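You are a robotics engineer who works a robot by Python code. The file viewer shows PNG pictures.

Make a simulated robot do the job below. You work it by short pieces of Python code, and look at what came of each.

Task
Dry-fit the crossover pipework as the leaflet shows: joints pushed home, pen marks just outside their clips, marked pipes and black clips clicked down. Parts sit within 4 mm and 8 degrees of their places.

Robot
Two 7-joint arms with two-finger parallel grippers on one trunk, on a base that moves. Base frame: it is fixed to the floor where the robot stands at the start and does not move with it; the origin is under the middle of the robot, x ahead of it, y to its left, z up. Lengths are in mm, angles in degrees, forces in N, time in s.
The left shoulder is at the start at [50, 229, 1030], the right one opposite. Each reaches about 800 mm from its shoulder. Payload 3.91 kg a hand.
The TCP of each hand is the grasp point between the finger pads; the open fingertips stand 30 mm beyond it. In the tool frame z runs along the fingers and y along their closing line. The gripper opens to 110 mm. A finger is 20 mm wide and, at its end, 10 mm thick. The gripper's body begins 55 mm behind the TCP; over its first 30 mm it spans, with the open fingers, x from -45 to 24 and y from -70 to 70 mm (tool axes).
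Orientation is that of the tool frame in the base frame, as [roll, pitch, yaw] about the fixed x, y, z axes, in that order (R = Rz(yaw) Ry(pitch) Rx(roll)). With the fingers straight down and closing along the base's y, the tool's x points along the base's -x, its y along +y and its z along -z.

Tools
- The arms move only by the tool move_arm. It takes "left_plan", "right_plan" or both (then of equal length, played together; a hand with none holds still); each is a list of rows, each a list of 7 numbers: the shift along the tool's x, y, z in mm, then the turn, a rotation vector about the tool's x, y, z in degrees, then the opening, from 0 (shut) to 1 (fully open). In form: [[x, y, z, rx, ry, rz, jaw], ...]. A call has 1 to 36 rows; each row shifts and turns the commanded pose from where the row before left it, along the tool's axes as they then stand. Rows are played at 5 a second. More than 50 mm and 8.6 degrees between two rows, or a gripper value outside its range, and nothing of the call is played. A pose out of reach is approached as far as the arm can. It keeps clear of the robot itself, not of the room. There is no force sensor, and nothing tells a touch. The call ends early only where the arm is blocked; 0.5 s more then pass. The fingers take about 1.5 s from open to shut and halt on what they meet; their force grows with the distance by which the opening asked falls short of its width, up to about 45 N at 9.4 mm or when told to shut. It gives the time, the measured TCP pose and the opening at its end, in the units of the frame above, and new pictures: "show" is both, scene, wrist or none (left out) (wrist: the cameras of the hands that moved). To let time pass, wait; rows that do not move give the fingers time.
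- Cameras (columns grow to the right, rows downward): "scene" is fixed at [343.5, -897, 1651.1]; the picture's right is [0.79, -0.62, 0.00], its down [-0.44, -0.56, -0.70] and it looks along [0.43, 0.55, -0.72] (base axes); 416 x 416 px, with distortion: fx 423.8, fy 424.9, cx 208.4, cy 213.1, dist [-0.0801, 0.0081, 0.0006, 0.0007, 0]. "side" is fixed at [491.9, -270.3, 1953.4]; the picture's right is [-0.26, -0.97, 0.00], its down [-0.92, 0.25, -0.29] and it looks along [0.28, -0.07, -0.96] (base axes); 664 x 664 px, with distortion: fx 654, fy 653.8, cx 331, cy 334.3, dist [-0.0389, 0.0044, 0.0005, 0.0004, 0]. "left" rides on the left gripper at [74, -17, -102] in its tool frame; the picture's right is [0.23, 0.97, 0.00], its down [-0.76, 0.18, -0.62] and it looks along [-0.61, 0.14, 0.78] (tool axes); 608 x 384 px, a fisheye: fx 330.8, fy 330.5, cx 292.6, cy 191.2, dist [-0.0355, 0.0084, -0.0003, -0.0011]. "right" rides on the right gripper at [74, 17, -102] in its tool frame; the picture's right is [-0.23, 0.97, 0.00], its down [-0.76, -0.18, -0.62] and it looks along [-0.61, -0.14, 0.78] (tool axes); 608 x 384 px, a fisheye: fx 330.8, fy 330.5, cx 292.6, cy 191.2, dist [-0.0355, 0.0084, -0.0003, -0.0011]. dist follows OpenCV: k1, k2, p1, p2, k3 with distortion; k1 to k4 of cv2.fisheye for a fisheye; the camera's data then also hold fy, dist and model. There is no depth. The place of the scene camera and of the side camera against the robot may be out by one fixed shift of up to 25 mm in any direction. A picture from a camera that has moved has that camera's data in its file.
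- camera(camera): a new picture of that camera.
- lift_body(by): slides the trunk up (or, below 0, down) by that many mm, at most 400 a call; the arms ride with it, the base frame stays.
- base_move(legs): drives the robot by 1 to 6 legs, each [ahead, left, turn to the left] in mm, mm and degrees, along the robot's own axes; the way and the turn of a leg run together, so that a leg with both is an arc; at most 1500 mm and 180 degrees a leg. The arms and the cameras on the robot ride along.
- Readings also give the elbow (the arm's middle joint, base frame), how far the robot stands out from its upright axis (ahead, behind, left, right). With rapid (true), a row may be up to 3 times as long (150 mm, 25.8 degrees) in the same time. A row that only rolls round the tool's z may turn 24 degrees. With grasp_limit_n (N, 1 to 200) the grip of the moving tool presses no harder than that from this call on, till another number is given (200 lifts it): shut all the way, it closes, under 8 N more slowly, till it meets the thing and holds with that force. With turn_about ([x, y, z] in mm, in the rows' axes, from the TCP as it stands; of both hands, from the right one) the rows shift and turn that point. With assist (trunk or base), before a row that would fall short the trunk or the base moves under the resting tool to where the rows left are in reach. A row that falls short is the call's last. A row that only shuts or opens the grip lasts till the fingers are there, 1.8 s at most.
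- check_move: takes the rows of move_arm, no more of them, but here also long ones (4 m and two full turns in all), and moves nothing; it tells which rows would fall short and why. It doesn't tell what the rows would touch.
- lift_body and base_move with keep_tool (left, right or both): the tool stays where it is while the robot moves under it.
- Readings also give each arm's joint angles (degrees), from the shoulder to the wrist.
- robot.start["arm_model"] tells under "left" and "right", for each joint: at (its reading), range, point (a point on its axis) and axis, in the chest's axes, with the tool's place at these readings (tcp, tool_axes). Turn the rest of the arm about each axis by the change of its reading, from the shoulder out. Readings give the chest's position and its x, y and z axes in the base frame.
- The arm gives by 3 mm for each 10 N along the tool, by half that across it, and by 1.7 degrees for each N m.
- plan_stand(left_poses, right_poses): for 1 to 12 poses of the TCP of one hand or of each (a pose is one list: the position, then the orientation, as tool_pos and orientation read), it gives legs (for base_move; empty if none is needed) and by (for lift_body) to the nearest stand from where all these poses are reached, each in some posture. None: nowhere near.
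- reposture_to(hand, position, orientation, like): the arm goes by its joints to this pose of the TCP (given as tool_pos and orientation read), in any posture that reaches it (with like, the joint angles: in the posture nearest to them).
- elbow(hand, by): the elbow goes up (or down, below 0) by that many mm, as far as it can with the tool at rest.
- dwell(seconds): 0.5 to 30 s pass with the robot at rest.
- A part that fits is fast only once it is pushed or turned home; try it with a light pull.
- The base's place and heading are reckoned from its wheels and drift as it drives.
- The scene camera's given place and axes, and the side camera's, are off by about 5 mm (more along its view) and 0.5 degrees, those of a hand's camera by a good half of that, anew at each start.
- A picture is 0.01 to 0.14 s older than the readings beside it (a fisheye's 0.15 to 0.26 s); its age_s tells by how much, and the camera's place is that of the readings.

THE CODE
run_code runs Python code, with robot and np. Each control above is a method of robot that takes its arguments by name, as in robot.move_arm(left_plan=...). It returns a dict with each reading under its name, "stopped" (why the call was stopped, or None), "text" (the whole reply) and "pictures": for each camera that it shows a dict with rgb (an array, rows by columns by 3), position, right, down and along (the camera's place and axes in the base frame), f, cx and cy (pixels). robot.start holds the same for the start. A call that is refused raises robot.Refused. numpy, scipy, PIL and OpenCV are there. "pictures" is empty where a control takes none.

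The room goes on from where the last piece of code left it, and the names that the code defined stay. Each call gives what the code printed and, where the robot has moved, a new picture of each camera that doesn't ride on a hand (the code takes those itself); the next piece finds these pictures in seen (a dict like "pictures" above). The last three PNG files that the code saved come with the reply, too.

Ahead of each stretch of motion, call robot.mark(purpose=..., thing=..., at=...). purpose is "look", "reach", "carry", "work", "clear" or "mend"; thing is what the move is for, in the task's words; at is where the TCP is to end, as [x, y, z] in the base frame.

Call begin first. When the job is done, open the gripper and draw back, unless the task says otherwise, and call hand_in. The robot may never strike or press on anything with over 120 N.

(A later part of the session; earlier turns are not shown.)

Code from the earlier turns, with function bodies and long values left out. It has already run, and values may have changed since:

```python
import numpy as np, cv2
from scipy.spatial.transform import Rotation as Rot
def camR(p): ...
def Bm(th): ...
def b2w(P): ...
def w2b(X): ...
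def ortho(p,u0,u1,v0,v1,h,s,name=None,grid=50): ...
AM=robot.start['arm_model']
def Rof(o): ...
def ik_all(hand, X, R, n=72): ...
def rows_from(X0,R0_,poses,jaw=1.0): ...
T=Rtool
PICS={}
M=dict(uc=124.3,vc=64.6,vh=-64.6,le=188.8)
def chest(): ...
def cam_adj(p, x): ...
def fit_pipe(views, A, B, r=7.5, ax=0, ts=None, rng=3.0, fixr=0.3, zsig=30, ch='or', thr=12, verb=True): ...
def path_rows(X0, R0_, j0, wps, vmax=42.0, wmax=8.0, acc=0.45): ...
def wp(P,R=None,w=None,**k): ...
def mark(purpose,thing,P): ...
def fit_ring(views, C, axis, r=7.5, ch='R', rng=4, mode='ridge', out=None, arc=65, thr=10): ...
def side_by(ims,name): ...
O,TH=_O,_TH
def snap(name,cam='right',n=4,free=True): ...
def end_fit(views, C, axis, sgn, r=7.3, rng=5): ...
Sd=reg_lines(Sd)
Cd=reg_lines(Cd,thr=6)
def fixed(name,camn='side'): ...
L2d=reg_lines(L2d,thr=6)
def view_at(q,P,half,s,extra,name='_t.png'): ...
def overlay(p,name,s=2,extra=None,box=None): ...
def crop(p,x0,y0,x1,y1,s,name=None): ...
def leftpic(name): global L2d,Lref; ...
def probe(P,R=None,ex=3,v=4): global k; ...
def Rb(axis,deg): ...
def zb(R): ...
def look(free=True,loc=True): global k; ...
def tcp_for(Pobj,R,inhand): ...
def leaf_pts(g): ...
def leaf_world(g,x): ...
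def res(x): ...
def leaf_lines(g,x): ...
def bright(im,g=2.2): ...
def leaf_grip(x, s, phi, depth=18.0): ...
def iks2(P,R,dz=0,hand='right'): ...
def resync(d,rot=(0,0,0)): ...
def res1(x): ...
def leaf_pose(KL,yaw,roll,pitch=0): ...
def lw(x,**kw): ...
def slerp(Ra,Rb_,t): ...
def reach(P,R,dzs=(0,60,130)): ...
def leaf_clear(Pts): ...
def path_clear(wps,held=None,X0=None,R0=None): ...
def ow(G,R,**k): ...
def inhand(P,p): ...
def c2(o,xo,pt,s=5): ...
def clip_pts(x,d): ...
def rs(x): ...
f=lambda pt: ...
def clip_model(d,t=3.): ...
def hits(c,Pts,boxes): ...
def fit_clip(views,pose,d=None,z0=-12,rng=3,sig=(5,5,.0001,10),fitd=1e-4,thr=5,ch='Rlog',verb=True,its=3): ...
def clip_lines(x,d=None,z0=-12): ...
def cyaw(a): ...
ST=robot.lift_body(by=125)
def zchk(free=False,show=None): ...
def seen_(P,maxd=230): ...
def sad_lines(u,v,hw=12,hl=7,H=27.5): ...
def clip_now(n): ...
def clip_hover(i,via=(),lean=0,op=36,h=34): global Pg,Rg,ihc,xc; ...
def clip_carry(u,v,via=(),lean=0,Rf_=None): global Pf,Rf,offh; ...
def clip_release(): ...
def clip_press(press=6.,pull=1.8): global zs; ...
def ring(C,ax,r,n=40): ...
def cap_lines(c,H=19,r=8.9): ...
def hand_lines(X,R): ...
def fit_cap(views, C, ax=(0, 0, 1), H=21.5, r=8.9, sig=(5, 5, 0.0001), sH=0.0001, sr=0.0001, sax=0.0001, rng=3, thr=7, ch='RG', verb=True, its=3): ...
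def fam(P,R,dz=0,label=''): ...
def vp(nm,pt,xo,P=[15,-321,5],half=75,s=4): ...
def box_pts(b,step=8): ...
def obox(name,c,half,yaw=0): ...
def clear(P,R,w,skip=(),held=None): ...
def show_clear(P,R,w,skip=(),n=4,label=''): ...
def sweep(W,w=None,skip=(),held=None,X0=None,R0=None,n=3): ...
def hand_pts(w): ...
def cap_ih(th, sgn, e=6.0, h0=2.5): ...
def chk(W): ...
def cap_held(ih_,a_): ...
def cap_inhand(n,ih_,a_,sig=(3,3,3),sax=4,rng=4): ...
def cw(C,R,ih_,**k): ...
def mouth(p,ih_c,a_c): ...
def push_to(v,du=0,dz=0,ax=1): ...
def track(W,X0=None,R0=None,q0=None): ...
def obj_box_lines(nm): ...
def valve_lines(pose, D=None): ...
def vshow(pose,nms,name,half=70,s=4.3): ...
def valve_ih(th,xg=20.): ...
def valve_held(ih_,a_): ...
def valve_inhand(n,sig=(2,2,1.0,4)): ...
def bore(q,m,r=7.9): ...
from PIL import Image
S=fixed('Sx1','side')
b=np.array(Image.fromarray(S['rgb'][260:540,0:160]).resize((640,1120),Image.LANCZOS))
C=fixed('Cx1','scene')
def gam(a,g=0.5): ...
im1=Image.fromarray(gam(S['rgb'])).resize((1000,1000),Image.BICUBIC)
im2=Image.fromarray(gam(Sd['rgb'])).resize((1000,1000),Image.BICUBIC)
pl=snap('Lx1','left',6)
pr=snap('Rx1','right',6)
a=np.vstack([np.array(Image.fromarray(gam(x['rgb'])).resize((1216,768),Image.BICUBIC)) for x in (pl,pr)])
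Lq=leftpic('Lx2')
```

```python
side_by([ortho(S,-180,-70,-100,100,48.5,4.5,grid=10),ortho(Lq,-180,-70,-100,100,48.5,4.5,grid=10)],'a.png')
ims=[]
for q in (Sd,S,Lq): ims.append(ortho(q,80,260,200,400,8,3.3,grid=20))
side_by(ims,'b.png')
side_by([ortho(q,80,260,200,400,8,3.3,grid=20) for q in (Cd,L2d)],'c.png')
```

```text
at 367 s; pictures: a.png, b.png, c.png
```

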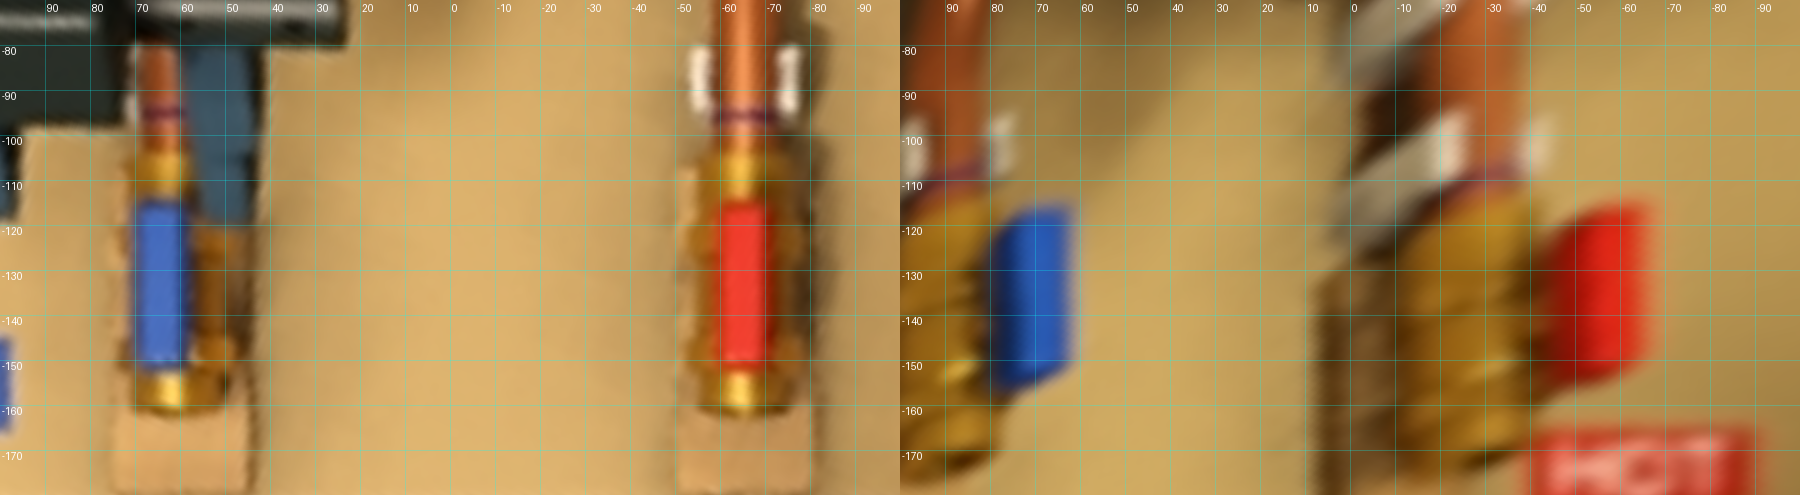

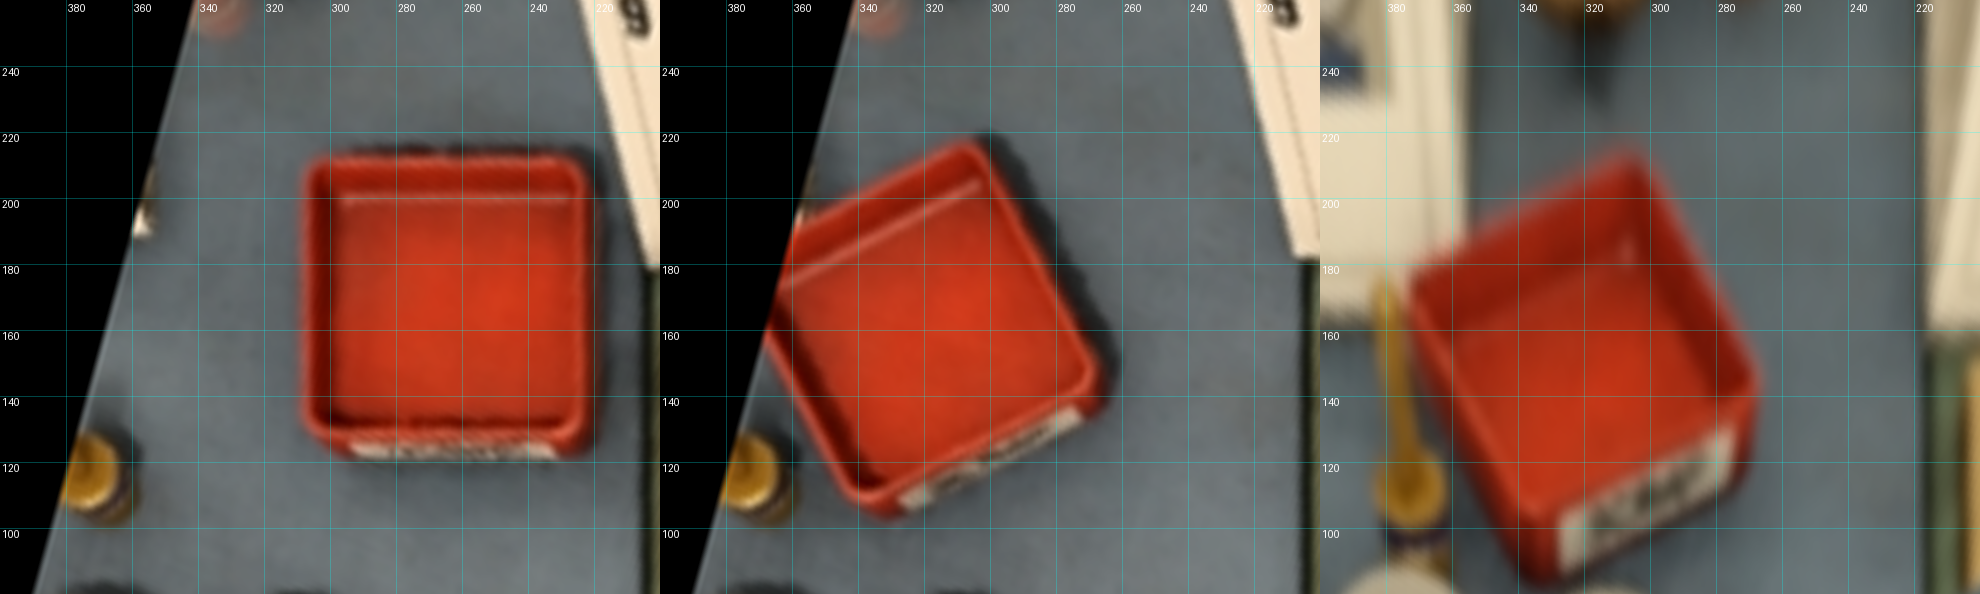

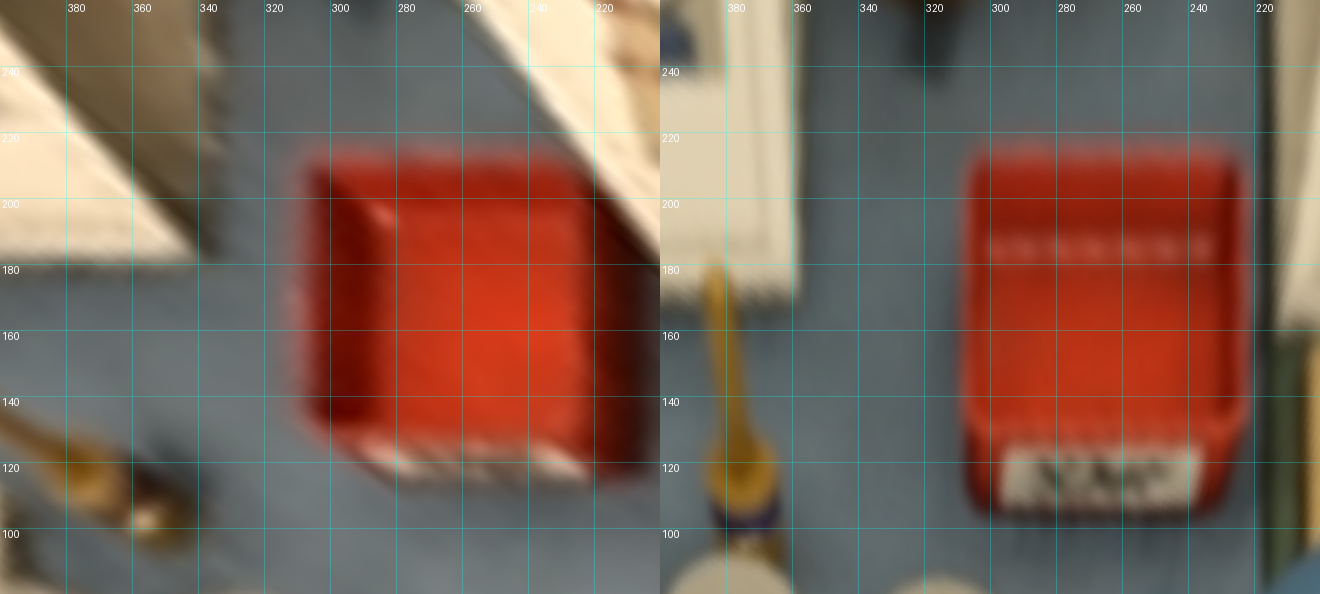

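```python
# fit the tray's rim as a square in the pictures
def tray_pts(c,yaw,h=43,z=8):
    s=np.array([[-h,-h,0],[-h,h,0],[h,h,0],[h,-h,0],[-h,-h,0]],float)@Bm(np.radians(yaw)).T+[c[0],c[1],z]
    return [np.linspace(s[i],s[i+1],8) for i in range(4)]
t0=(170.5,265.2); t1=(161.3,320.8); y1=28
side_by([view_at(Sd,[170,290,8],45,6,tray_pts(t0,0)),view_at(S,[165,290,8],45,6,tray_pts(t1,y1)),view_at(Lq,[165,310,8],45,6,tray_pts(t1,y1))],'a.png')
print(np.array(AM['left']['range']).T)
C0,Rc0=chest(); XL=np.array(ST['left_tool_pos']); RL=Rof(ST['left_orientation']); qL=np.array(ST['left_joint angles'])
print(w2b(XL), (Bm(TH).T@RL).round(2))
G1=np.r_[np.array(t1)-41.5*np.array([np.cos(np.radians(y1)),np.sin(np.radians(y1))]),25]; G0=np.array([t0[0]-41.5,t0[1],25])
print(G1,G0)
for turn in (-35,-42,-48):
    Rc=Bm(np.radians(turn))@Rc0; print('turn',turn)
    Xs=C0+Bm(np.radians(turn))@(XL-C0); Rs=Bm(np.radians(turn))@RL; q=qL.copy()
    seq=[(Xs+(b2w(G1+[0,0,80])-Xs)*f,slerp(Rs,T(90+y1),f)) for f in np.linspace(0,1,9)]+[(b2w(G1),T(90+y1)),(b2w(G0),T(90))]
    for X,R in seq:
        sol=ik_all('left',Rc.T@(X-C0),Rc.T@R,72)
        if not sol: print(w2b(X),'none'); continue
        b=min(sol,key=lambda a:np.abs(a[0]-q).sum()); q=b[0]; print('  ',w2b(X).round(),q.round().astype(int),round(b[2]),w2b(C0+Rc@b[1]).round())
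```

```text
[[ -66.  -23. -147.    2. -164. -115. -172.]
 [ 170.  147.  147.  144.  164.  115.  172.]]
[-262.4  249.1  226. ] [[ 0.1 -0.7  0.7]
 [-0.1 -0.7 -0.7]
 [ 1.  -0.  -0.2]]
[124.7 301.3  25. ] [129.  265.2  25. ]
turn -35
   [-100.   85.  226.] [  60   82  -94  122   -4   33 -119] 22 [-342.  444.  402.]
   [-72. 112. 211.] [  74   81 -104  118  -19   33 -101] 26 [-333.  443.  412.]
   [-44. 139. 196.] [  84   79 -111  113  -33   35  -85] 31 [-319.  440.  420.]
   [-16. 166. 181.] [  89   75 -113  107  -45   39  -72] 34 [-299.  435.  425.]
   [ 12. 193. 166.] [  90   71 -112  100  -56   44  -62] 35 [-275.  426.  426.]
   [ 40. 220. 150.] [  89   65 -110   91  -64   51  -55] 37 [-248.  414.  425.]
   [ 68. 247. 135.] [  93   58 -117   82  -67   54  -52] 30 [-214.  393.  434.]
   [ 97. 274. 120.] [  93   49 -120   70  -69   59  -51] 27 [-180.  365.  435.]
   [125. 301. 105.] [  90   40 -123   55  -70   63  -53] 24 [-146.  327.  423.]
   [125. 301.  25.] [  77   34 -118   41  -70   59  -58] 29 [-137.  299.  364.]
   [129. 265.  25.] [  78   32 -119   44  -71   58  -81] 28 [-129.  288.  367.]
turn -42
   [-81.  42. 226.] [  60   82  -94  122   -4   33 -119] 22 [-278.  428.  402.]
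   [-56.  74. 211.] [  69   84  -99  119  -20   34 -101] 25 [-281.  430.  412.]
   [-30. 107. 196.] [  81   83 -108  114  -34   36  -85] 30 [-277.  429.  420.]
   [ -4. 139. 181.] [  88   81 -113  109  -46   40  -72] 34 [-265.  425.  425.]
   [ 22. 172. 166.] [  90   78 -113  102  -56   46  -62] 34 [-249.  419.  427.]
   [ 47. 204. 150.] [  89   74 -111   95  -64   51  -55] 36 [-229.  410.  426.]
   [ 73. 236. 135.] [  87   69 -108   87  -72   58  -50] 39 [-206.  397.  422.]
   [ 99. 269. 120.] [  90   62 -115   77  -75   61  -48] 32 [-175.  377.  427.]
   [125. 301. 105.] [  89   54 -118   64  -77   64  -48] 29 [-143.  348.  423.]
   [125. 301.  25.] [  77   48 -117   53  -74   56  -53] 30 [-128.  323.  377.]
   [129. 265.  25.] [  79   45 -119   56  -75   56  -75] 28 [-118.  311.  380.]
turn -48
   [-70.   4. 226.] [  60   82  -94  122   -4   33 -119] 22 [-224.  408.  402.]
   [-45.  41. 211.] [  60   85  -90  119  -20   34 -101] 25 [-238.  414.  412.]
   [-21.  78. 196.] [ 71  87 -98 115 -34  37 -85] 29 [-242.  416.  420.]
   [  3. 115. 181.] [  87   86 -112  111  -46   42  -73] 33 [-239.  415.  425.]
   [ 28. 152. 166.] [  92   84 -115  105  -56   47  -63] 32 [-229.  411.  428.]
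   [ 52. 190. 150.] [  90   82 -112   99  -65   52  -55] 35 [-214.  405.  427.]
   [ 76. 227. 135.] [  87   78 -108   91  -73   58  -50] 39 [-195.  396.  423.]
   [100. 264. 120.] [  83   73 -104   82  -80   63  -47] 43 [-174.  382.  416.]
   [125. 301. 105.] [  85   66 -111   71  -83   66  -45] 36 [-144.  360.  416.]
   [125. 301.  25.] [  72   59 -107   61  -81   57  -49] 40 [-127.  338.  376.]
   [129. 265.  25.] [  74   57 -110   64  -83   57  -71] 37 [-116.  327.  378.]
at 367 s; pictures: a.png
```

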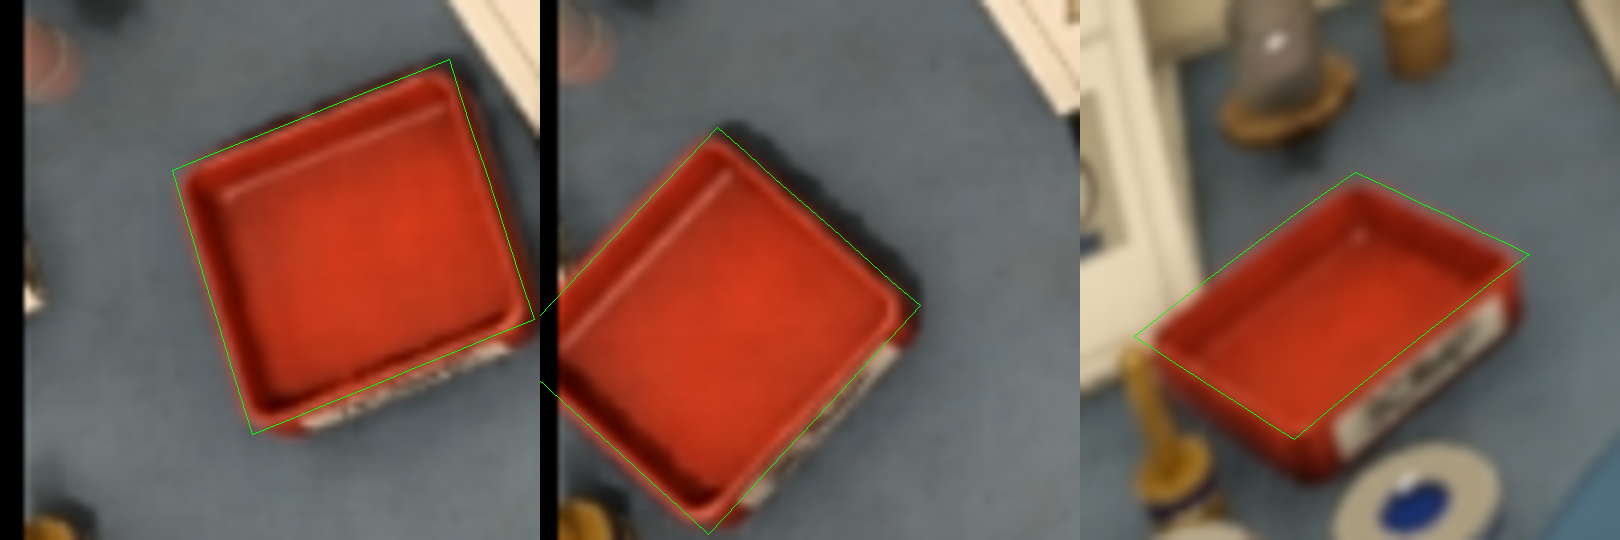

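```python
mark('mend','red scrap tray (pushed aside earlier)',G1)
ST=robot.base_move(legs=[[0,0,-42]])
print({k_:v_ for k_,v_ in ST.items() if k_ not in('text','pictures')})
pl=snap('Lx3','left',8); Image.fromarray(pl['rgb']).resize((1216,768),Image.BICUBIC).save('a.png')
```

```text
{'stopped': None, 't': 369.2, 'left_tool_pos': [676.6, -134.4, 1056.2], 'left_orientation': [-179.5, -78.1, -76.5], 'left_grip_width': 110.0, 'left_joint angles': [57.3, 81.8, -91.2, 122.1, -5.3, 32.8, -118.6], 'left_elbow': [428.2, 220.3, 1231.6], 'right_tool_pos': [698.0, -374.2, 980.9], 'right_orientation': [-179.9, 24.0, -35.1], 'right_grip_width': 37.5, 'right_joint angles': [77.2, 34.4, -94.6, 104.4, 100.3, -74.7, -76.9], 'right_elbow': [654.8, -694.6, 1205.9], 'trunk travel left (down, up)': [-485.0, 18.0], 'robot x, y, heading': [337.9, -318.7, 1.5], 'stands out': [477.0, 295.0, 596.0, 447.0], 'chest position': [337.7, -315.9, 1264.7], 'chest axes': [[0.9997, 0.0259, 0.0], [-0.0259, 0.9997, -0.0002], [0.0, 0.0002, 1.0]]}
at 369 s; pictures: scene, side, a.png
```

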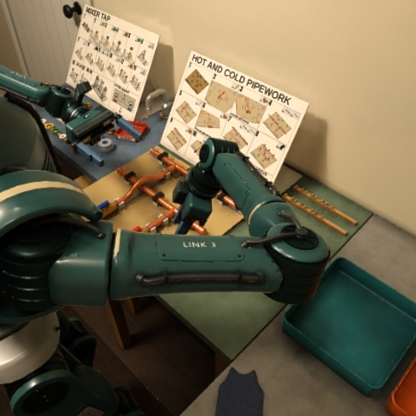

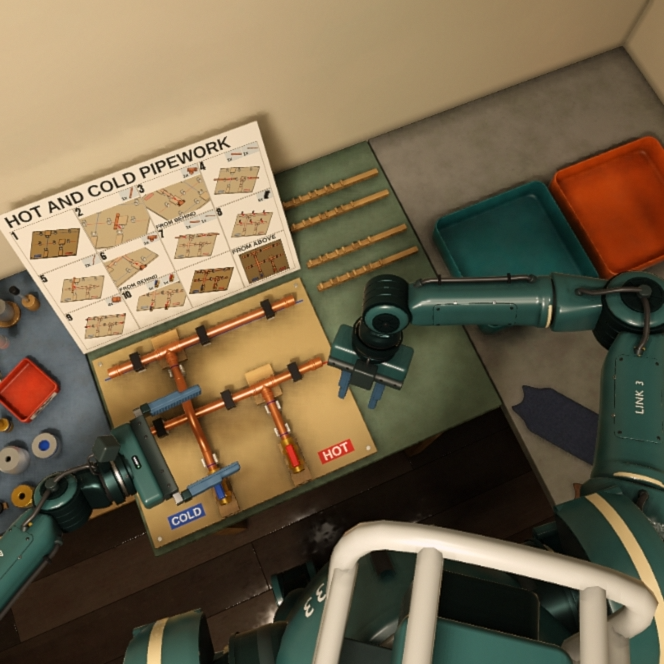

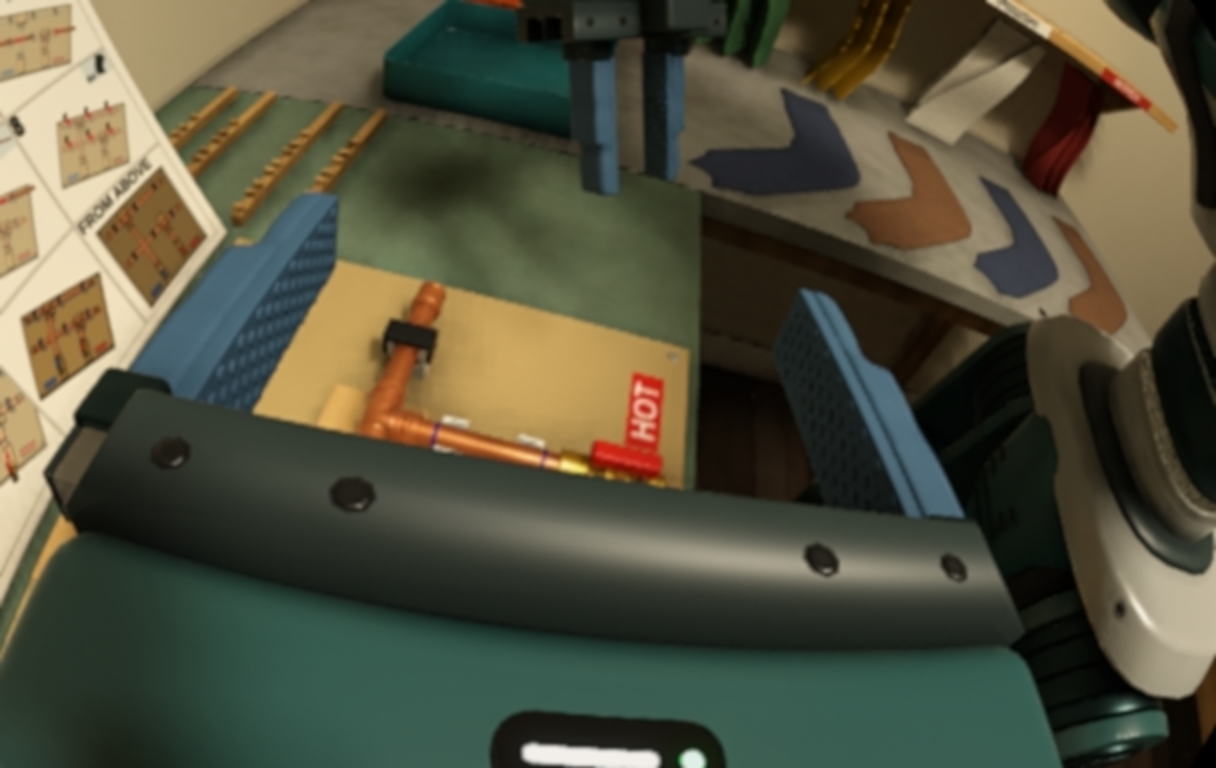

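```python
p0=PICS['Lx2']; LE=np.r_[(Lq['position']-p0['position'])@camR(p0).T, np.degrees(Rot.from_matrix(camR(p0)@camR(Lq).T).as_rotvec())]
print(LE, np.abs(camR(cam_adj(p0,LE))-camR(Lq)).max())
def lcam(name):
    p=snap(name,'left',8); q=cam_adj(p,LE); q['_ch']={}; q.pop('mask',None); return q
q=cam_adj(PICS['Lx3'],LE)
edge=[np.linspace([-177.6,-200.1,0],[167.9,-200.1,0],30),np.linspace([-177.6,-200.1,0],[-177.6,0,0],30),np.array([[-161.4,-165.5,0],[-139.4,-165.5,0],[-139.4,-105.1,0],[-161.4,-105.1,0],[-161.4,-165.5,0]])]
overlay(q,'a.png',5,edge,(110,100,380,260))
LC=dict(X=np.array(ST['left_tool_pos']),R=Rof(ST['left_orientation']),j=1.0)
print(w2b(LC['X']))
def goL(*wps,extra=0,dry=False,right=None,**kw):
    global ST
    wps=list(wps); R,j=LC['R'],LC['j']
    for w in wps:
        if w['R'] is None: w['R']=R
        if w['j'] is None: w['j']=j
        R,j=w['R'],w['j']
    ps=path_rows(LC['X'],LC['R'],LC['j'],wps); ps+=[ps[-1]]*extra; rows=rows_from(LC['X'],LC['R'],ps); assert len(rows)<=36
    c=robot.check_move(left_plan=rows)
    if dry or 'every row is in reach' not in c['text']:
        print(len(rows),c['text'][:500])
        if dry: return ps
        raise RuntimeError('reach')
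    if right is not None: kw['right_plan']=right(len(rows))
    ST=robot.move_arm(left_plan=rows,**kw); LC.update(X=ps[-1][0],R=ps[-1][1],j=ps[-1][2]); repL()
    if ST['stopped']: print(ST['text']); raise RuntimeError('stopped')
def repL():
    print('t',ST['t'],'tcp',w2b(np.array(ST['left_tool_pos'])),'err',(np.array(ST['left_tool_pos'])-LC['X'])@Bm(TH),'rot',(np.degrees(Rot.from_matrix(Rof(ST['left_orientation'])@LC['R'].T).as_rotvec())@Bm(TH)).round(2),'w',ST['left_grip_width'],'q',np.round(ST['left_joint angles']).astype(int),'chest',ST['chest position'][2],ST['stopped'])
ps=goL(wp(G1+[-10,-5,115],T(90+y1),28,b=25),wp(G1+[0,0,70],T(90+y1),28,v=25),dry=True)
for X,R,j in ps: print(w2b(X).round(), 'tip',w2b(X+30*R[:,2]).round(),'cam',w2b(X+R@[74,-17,-102]).round(),round(j*110))
```

```text
[2.5 3.3 4.4 0.2 0.3 0.2] 3.608224830031759e-16
[-79.4  38.2 226.2]
14 every row is in reach
[-75.  44. 224.] tip [-72.  15. 217.] cam [-66. 127. 320.] 108
[-63.  59. 219.] tip [-60.  31. 210.] cam [-54. 135. 321.] 103
[-45.  83. 211.] tip [-42.  57. 198.] cam [-34. 146. 321.] 96
[-27. 108. 203.] tip [-23.  83. 187.] cam [-13. 157. 319.] 88
[ -9. 132. 195.] tip [ -4. 110. 175.] cam [  9. 167. 316.] 80
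[ 10. 157. 187.] tip [ 14. 137. 164.] cam [ 31. 177. 310.] 72
[ 28. 182. 178.] tip [ 32. 165. 154.] cam [ 54. 187. 303.] 64
[ 47. 206. 170.] tip [ 50. 193. 144.] cam [ 77. 197. 293.] 57
[ 65. 231. 162.] tip [ 68. 221. 134.] cam [100. 207. 282.] 49
[ 84. 255. 154.] tip [ 85. 249. 124.] cam [124. 218. 269.] 41
[102. 280. 146.] tip [103. 277. 116.] cam [148. 230. 253.] 33
[117. 297. 126.] tip [117. 297.  96.] cam [167. 240. 228.] 28
[123. 300. 103.] tip [123. 300.  73.] cam [173. 243. 205.] 28
[125. 301.  95.] tip [125. 301.  65.] cam [174. 244. 197.] 28
at 369 s; pictures: scene, side, a.png
```

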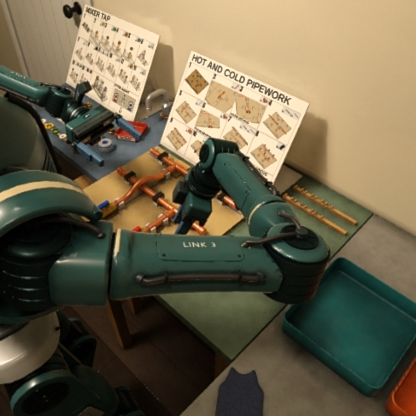

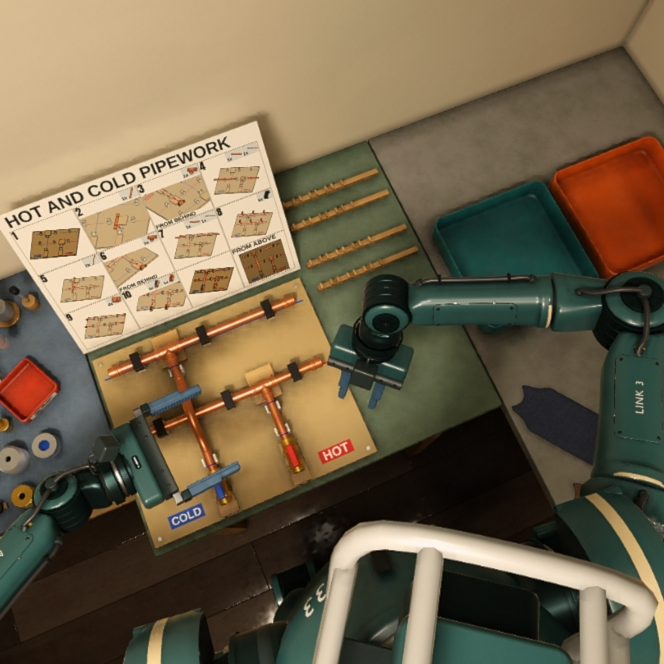

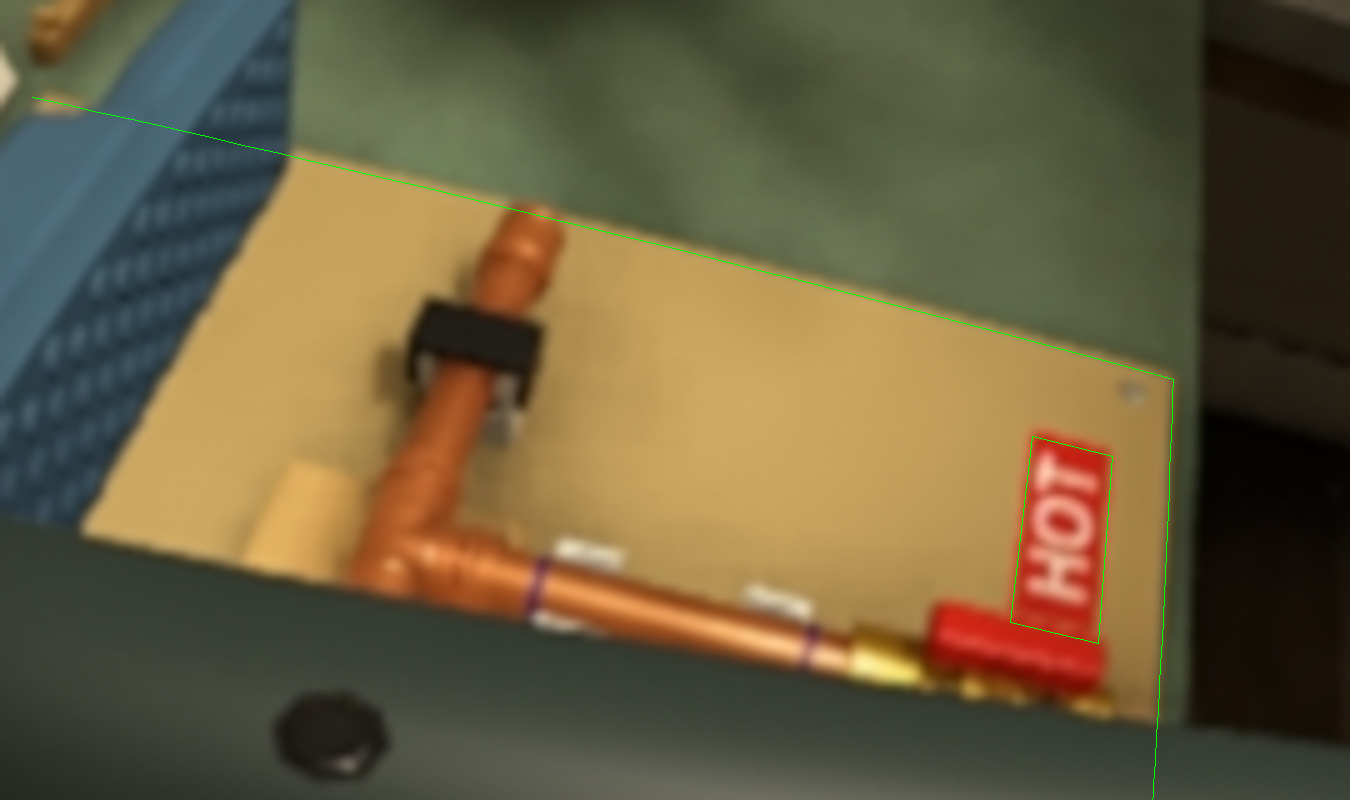

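```python
mark('mend','red scrap tray (pushed aside earlier)',G1)
goL(wp(G1+[-10,-5,115],T(90+y1),28,b=25),wp(G1+[0,0,55],T(90+y1),28,v=25),extra=1)
q=lcam('Lx4')
Xn=np.array(ST['left_tool_pos']); Rn=Rof(ST['left_orientation'])
foot=[np.array([w2b(Xn+Rn@[x,s*y,30])*[1,1,0]+[0,0,8] for x,y in[(-10,14),(10,14),(10,24),(-10,24),(-10,14)]]) for s in(1,-1)]
overlay(q,'a.png',3,tray_pts(t1,y1)+foot,(100,0,520,300))
```

```text
t 372.5 tcp [124.1 301.   80.7] err [-0.6 -0.3  0.7] rot [-0.1  0.4  0. ] w 27.7 q [  76   55 -100   62  -87   68  -48] chest 1264.8 None
at 373 s; pictures: scene, side, a.png
```

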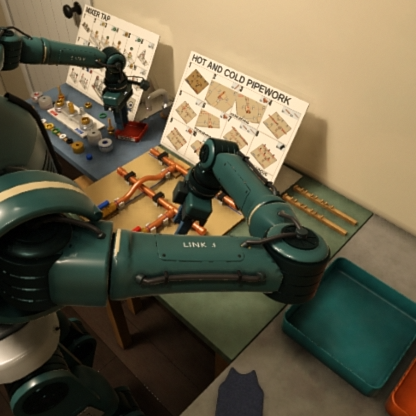

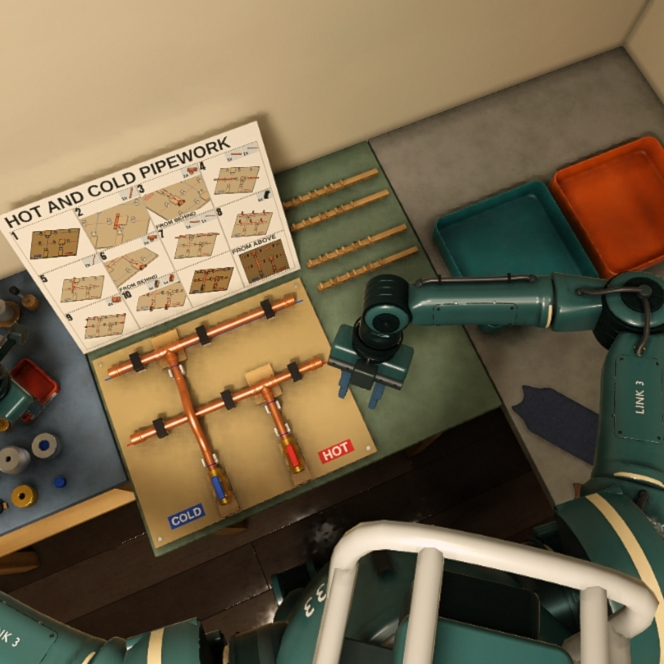

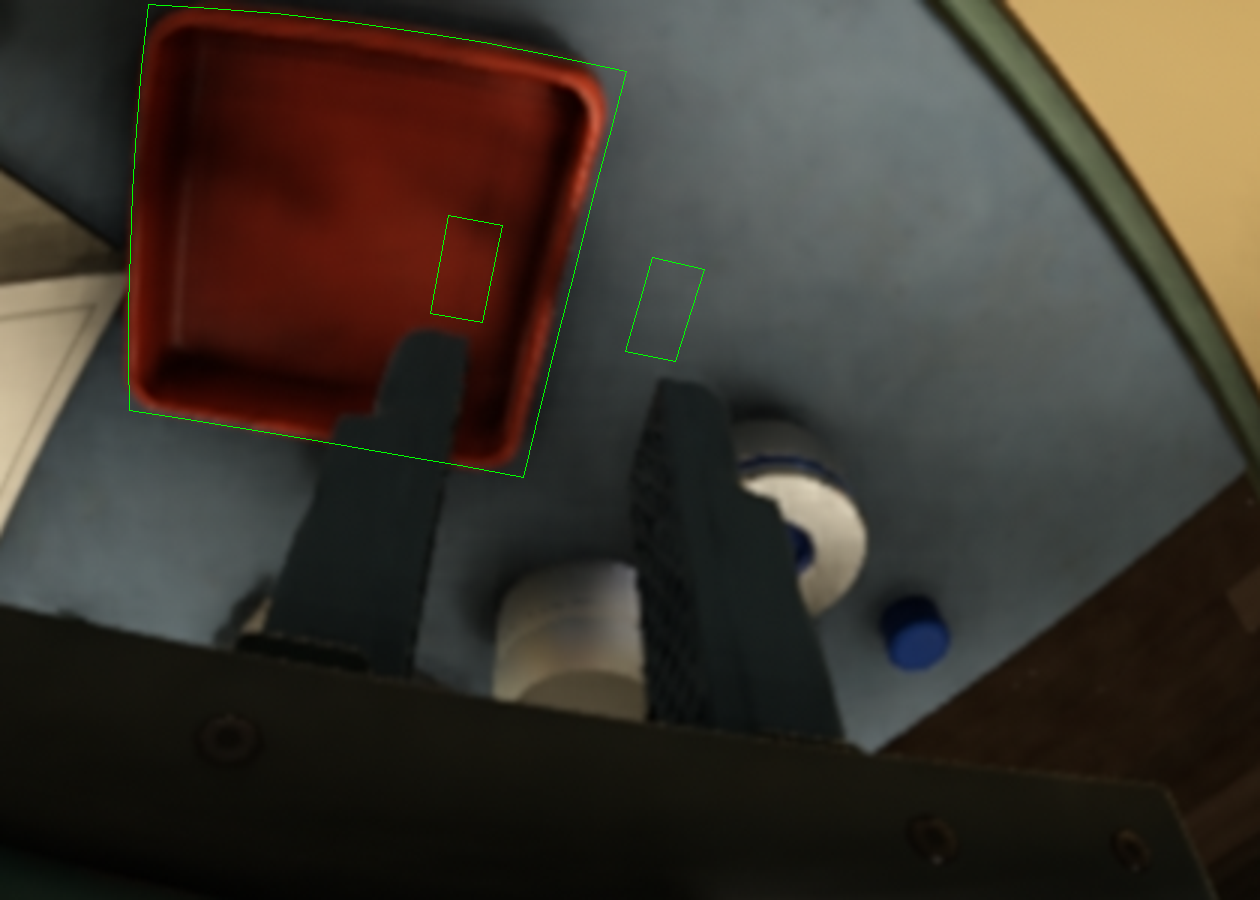

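```python
nv=np.array([np.cos(np.radians(y1)),np.sin(np.radians(y1)),0])
Ga=G1+2.6*nv+[0,0,1]
mark('mend','red scrap tray (pushed aside earlier)',Ga)
goL(wp(Ga+[0,0,30],v=20,b=8),wp(Ga,v=10))
ST=robot.move_arm(left_plan=[[0,0,0,0,0,0,0]],grasp_limit_n=18); LC['j']=0; repL()
q=lcam('Lx5')
overlay(q,'a.png',3,tray_pts(t1,y1),(50,0,520,300))
```

```text
t 374.0 tcp [126.8 303.5  25.6] err [-0.2  0.9 -0.4] rot [ 0.   0.4 -0.1] w 27.7 q [ 69  50 -99  52 -85  62 -53] chest 1264.8 None
t 376.1 tcp [126.8 303.2  25.8] err [-0.1  0.6 -0.2] rot [0.2 0.1 0. ] w 2.2 q [ 69  50 -99  52 -86  62 -52] chest 1264.8 None
at 376 s; pictures: scene, side, a.png
```

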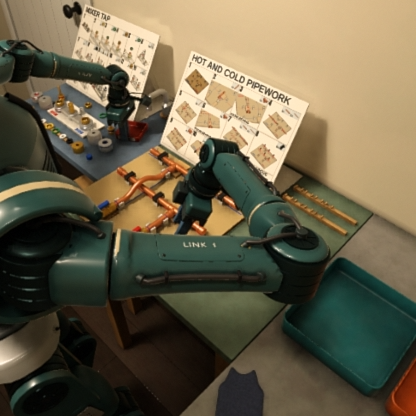

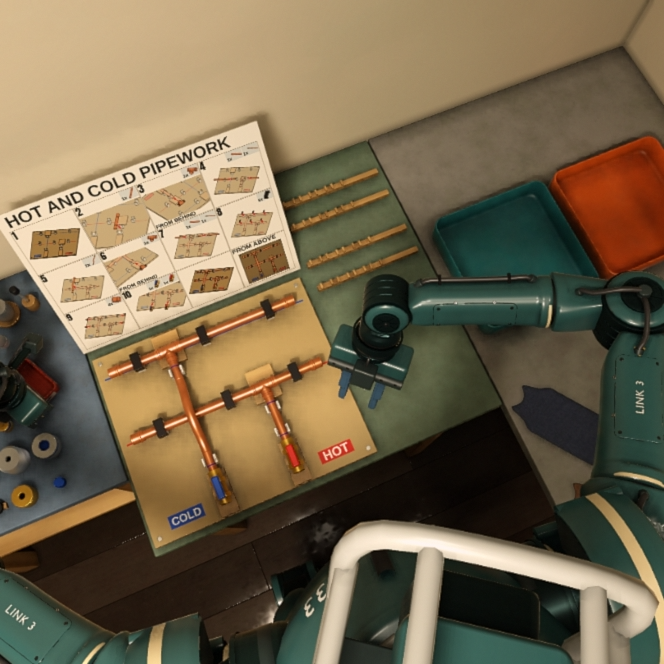

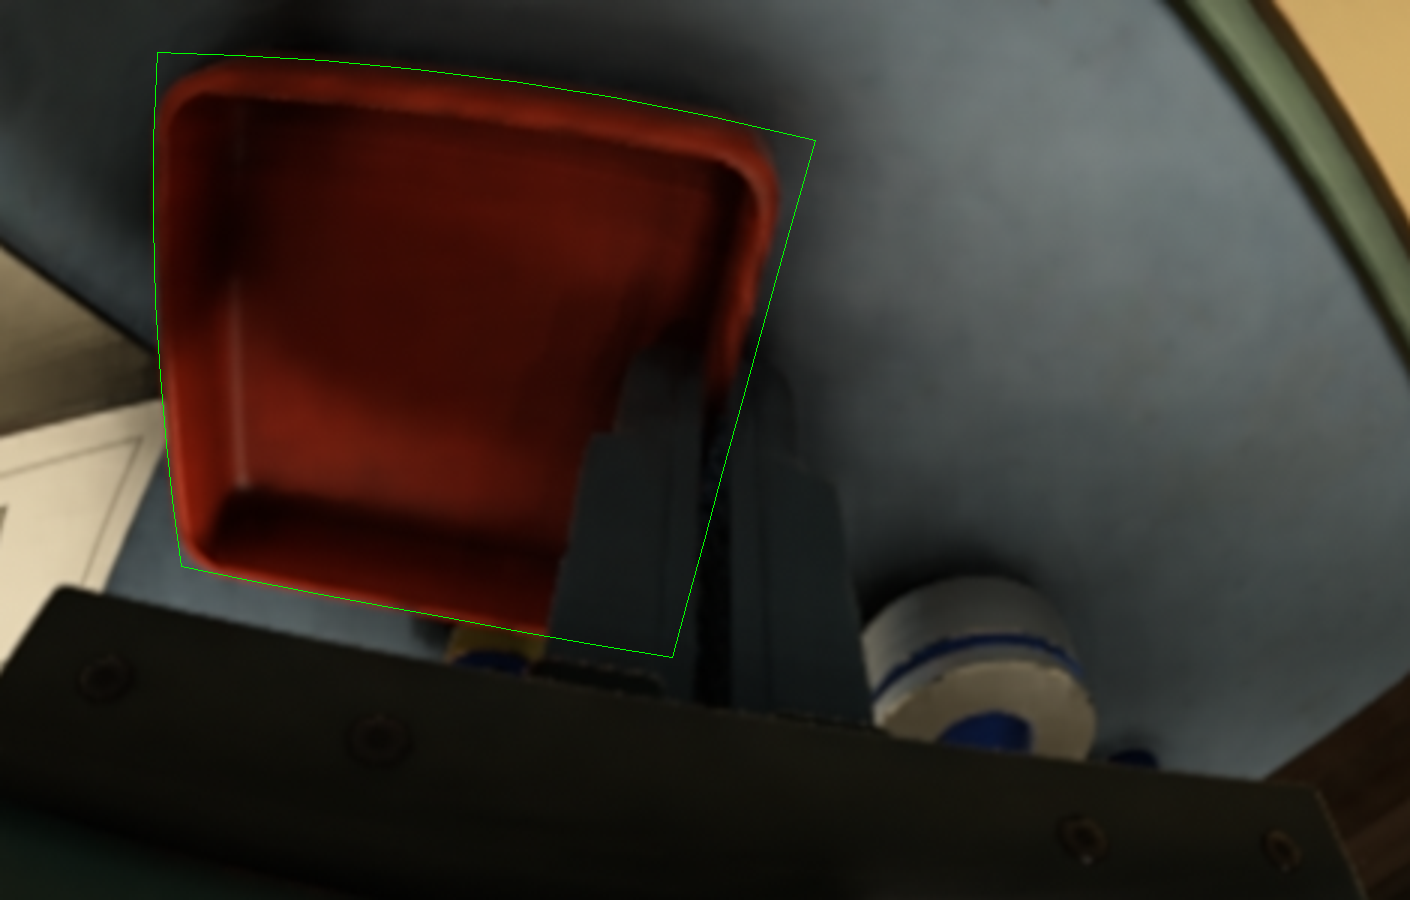

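```python
Gb=np.array([G0[0]+2.3,G0[1]+1.0,Ga[2]])
mark('mend','red scrap tray (back to its place)',Gb)
goL(wp(Ga+[-1.5,-3,6],T(90+y1),v=10,b=3),wp([121,283,Ga[2]+8],T(90+22),v=14,b=8),wp(Gb+[0,0,6],T(90),v=14,b=3),wp(Gb+[0,0,0.3],T(90),v=5),extra=1)
q=lcam('Lx6')
overlay(q,'a.png',3,tray_pts(t0,0),(50,0,520,300))
```

```text
t 378.0 tcp [131.  267.3  25.2] err [-0.3  1.1 -1.1] rot [0.1 0.2 0.4] w 2.5 q [  71   48 -102   56  -86   62  -74] chest 1263.2 None
at 378 s; pictures: scene, side, a.png
```

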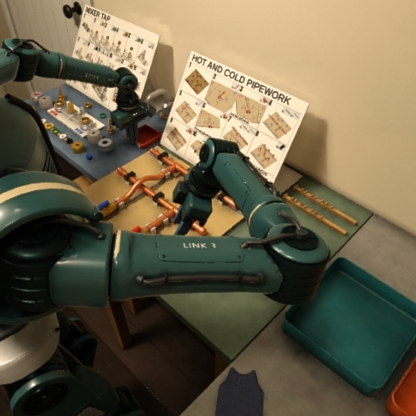

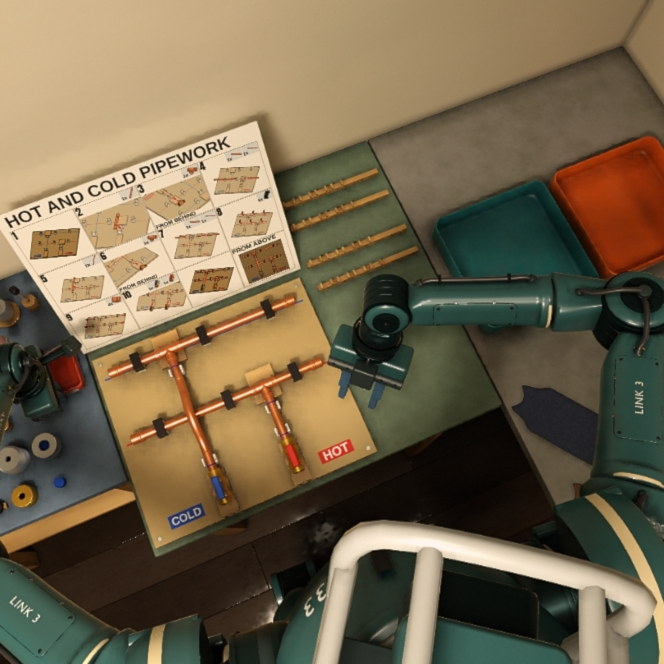

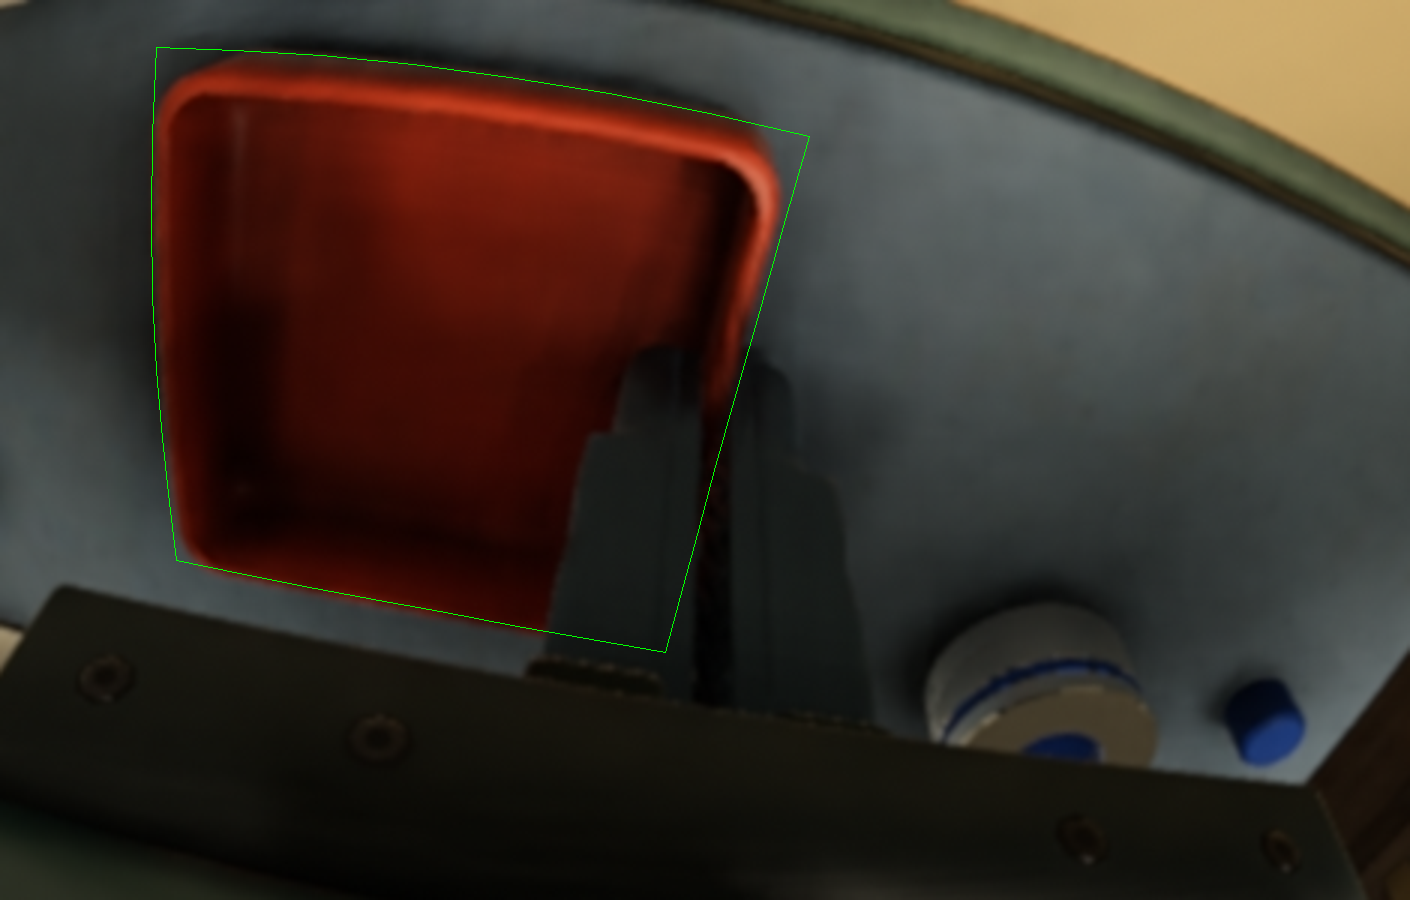

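```python
ims=[robot.camera(camera='side')['pictures']['side']['rgb'].astype(float) for i in range(16)]
S2=dict(Sd); S2['rgb']=np.mean(ims,0).round().astype(np.uint8); S2['_ch']={}; S2.pop('mask',None)
ortho(S2,-190,190,-210,210,21,3.4,'a.png',grid=25)
side_by([ortho(S2,80,150,-190,190,21,5,grid=10)],'b.png')
V=[(S2,.2)]
for nm,A,B,ax in [('hot L',[0,15,21],[0,50,21],1),('hot L2',[0,80,21],[0,112,21],1),('hot R',[0,-92,21],[0,-112,21],1),('cold R',[124.5,-110,21],[124.5,-15,21],1),('cold L',[124.5,92,21],[124.5,112,21],1),('hot br',[-52,-64.7,21],[-74,-64.7,21],0)]:
    print(nm,end=' '); fit_pipe(V,A,B,ax=ax,zsig=.01)
for u in (0,124.5):
    print('cap ends',u,173+end_fit([S2],[u,173,21],[0,1,0],1,r=8.8),-173+end_fit([S2],[u,-173,21],[0,1,0],-1,r=8.8))
for C_ in ([-91.5,-64.7,21],[-32.5,-64.7,21],[-91.5,64.7,21],[91.5,64.7,21]):
    print('mark',C_,C_[0]+fit_ring([S2],C_,[1,0,0]))
```

```text
hot L [-0.19 15.   21.  ] [ 0.2 50.  21. ] r 8.13 n [48] med 0.48
hot L2 [ 0.07 80.   21.  ] [  0.52 112.    21.  ] r 8.07 n [48] med 1.13
hot R [  0.76 -92.    21.  ] [  -0.2 -112.    21. ] r 8.0 n [48] med 0.93
cold R [ 124.97 -110.     21.  ] [125.14 -15.    21.  ] r 8.15 n [48] med 0.32
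cold L [125.89  92.    21.  ] [124.6 112.   21. ] r 9.23 n [48] med 0.76
hot br [-52.   -66.08  21.  ] [-74.   -65.58  21.  ] r 7.69 n [48] med 0.43
cap ends 0 [173.5] [-172.4]
cap ends 124.5 [173.6] [-172.6]
mark [-91.5, -64.7, 21] [-92.5]
mark [-32.5, -64.7, 21] [-33.4]
mark [-91.5, 64.7, 21] [-91.8]
mark [91.5, 64.7, 21] [91.4]
at 378 s; pictures: a.png, b.png
```

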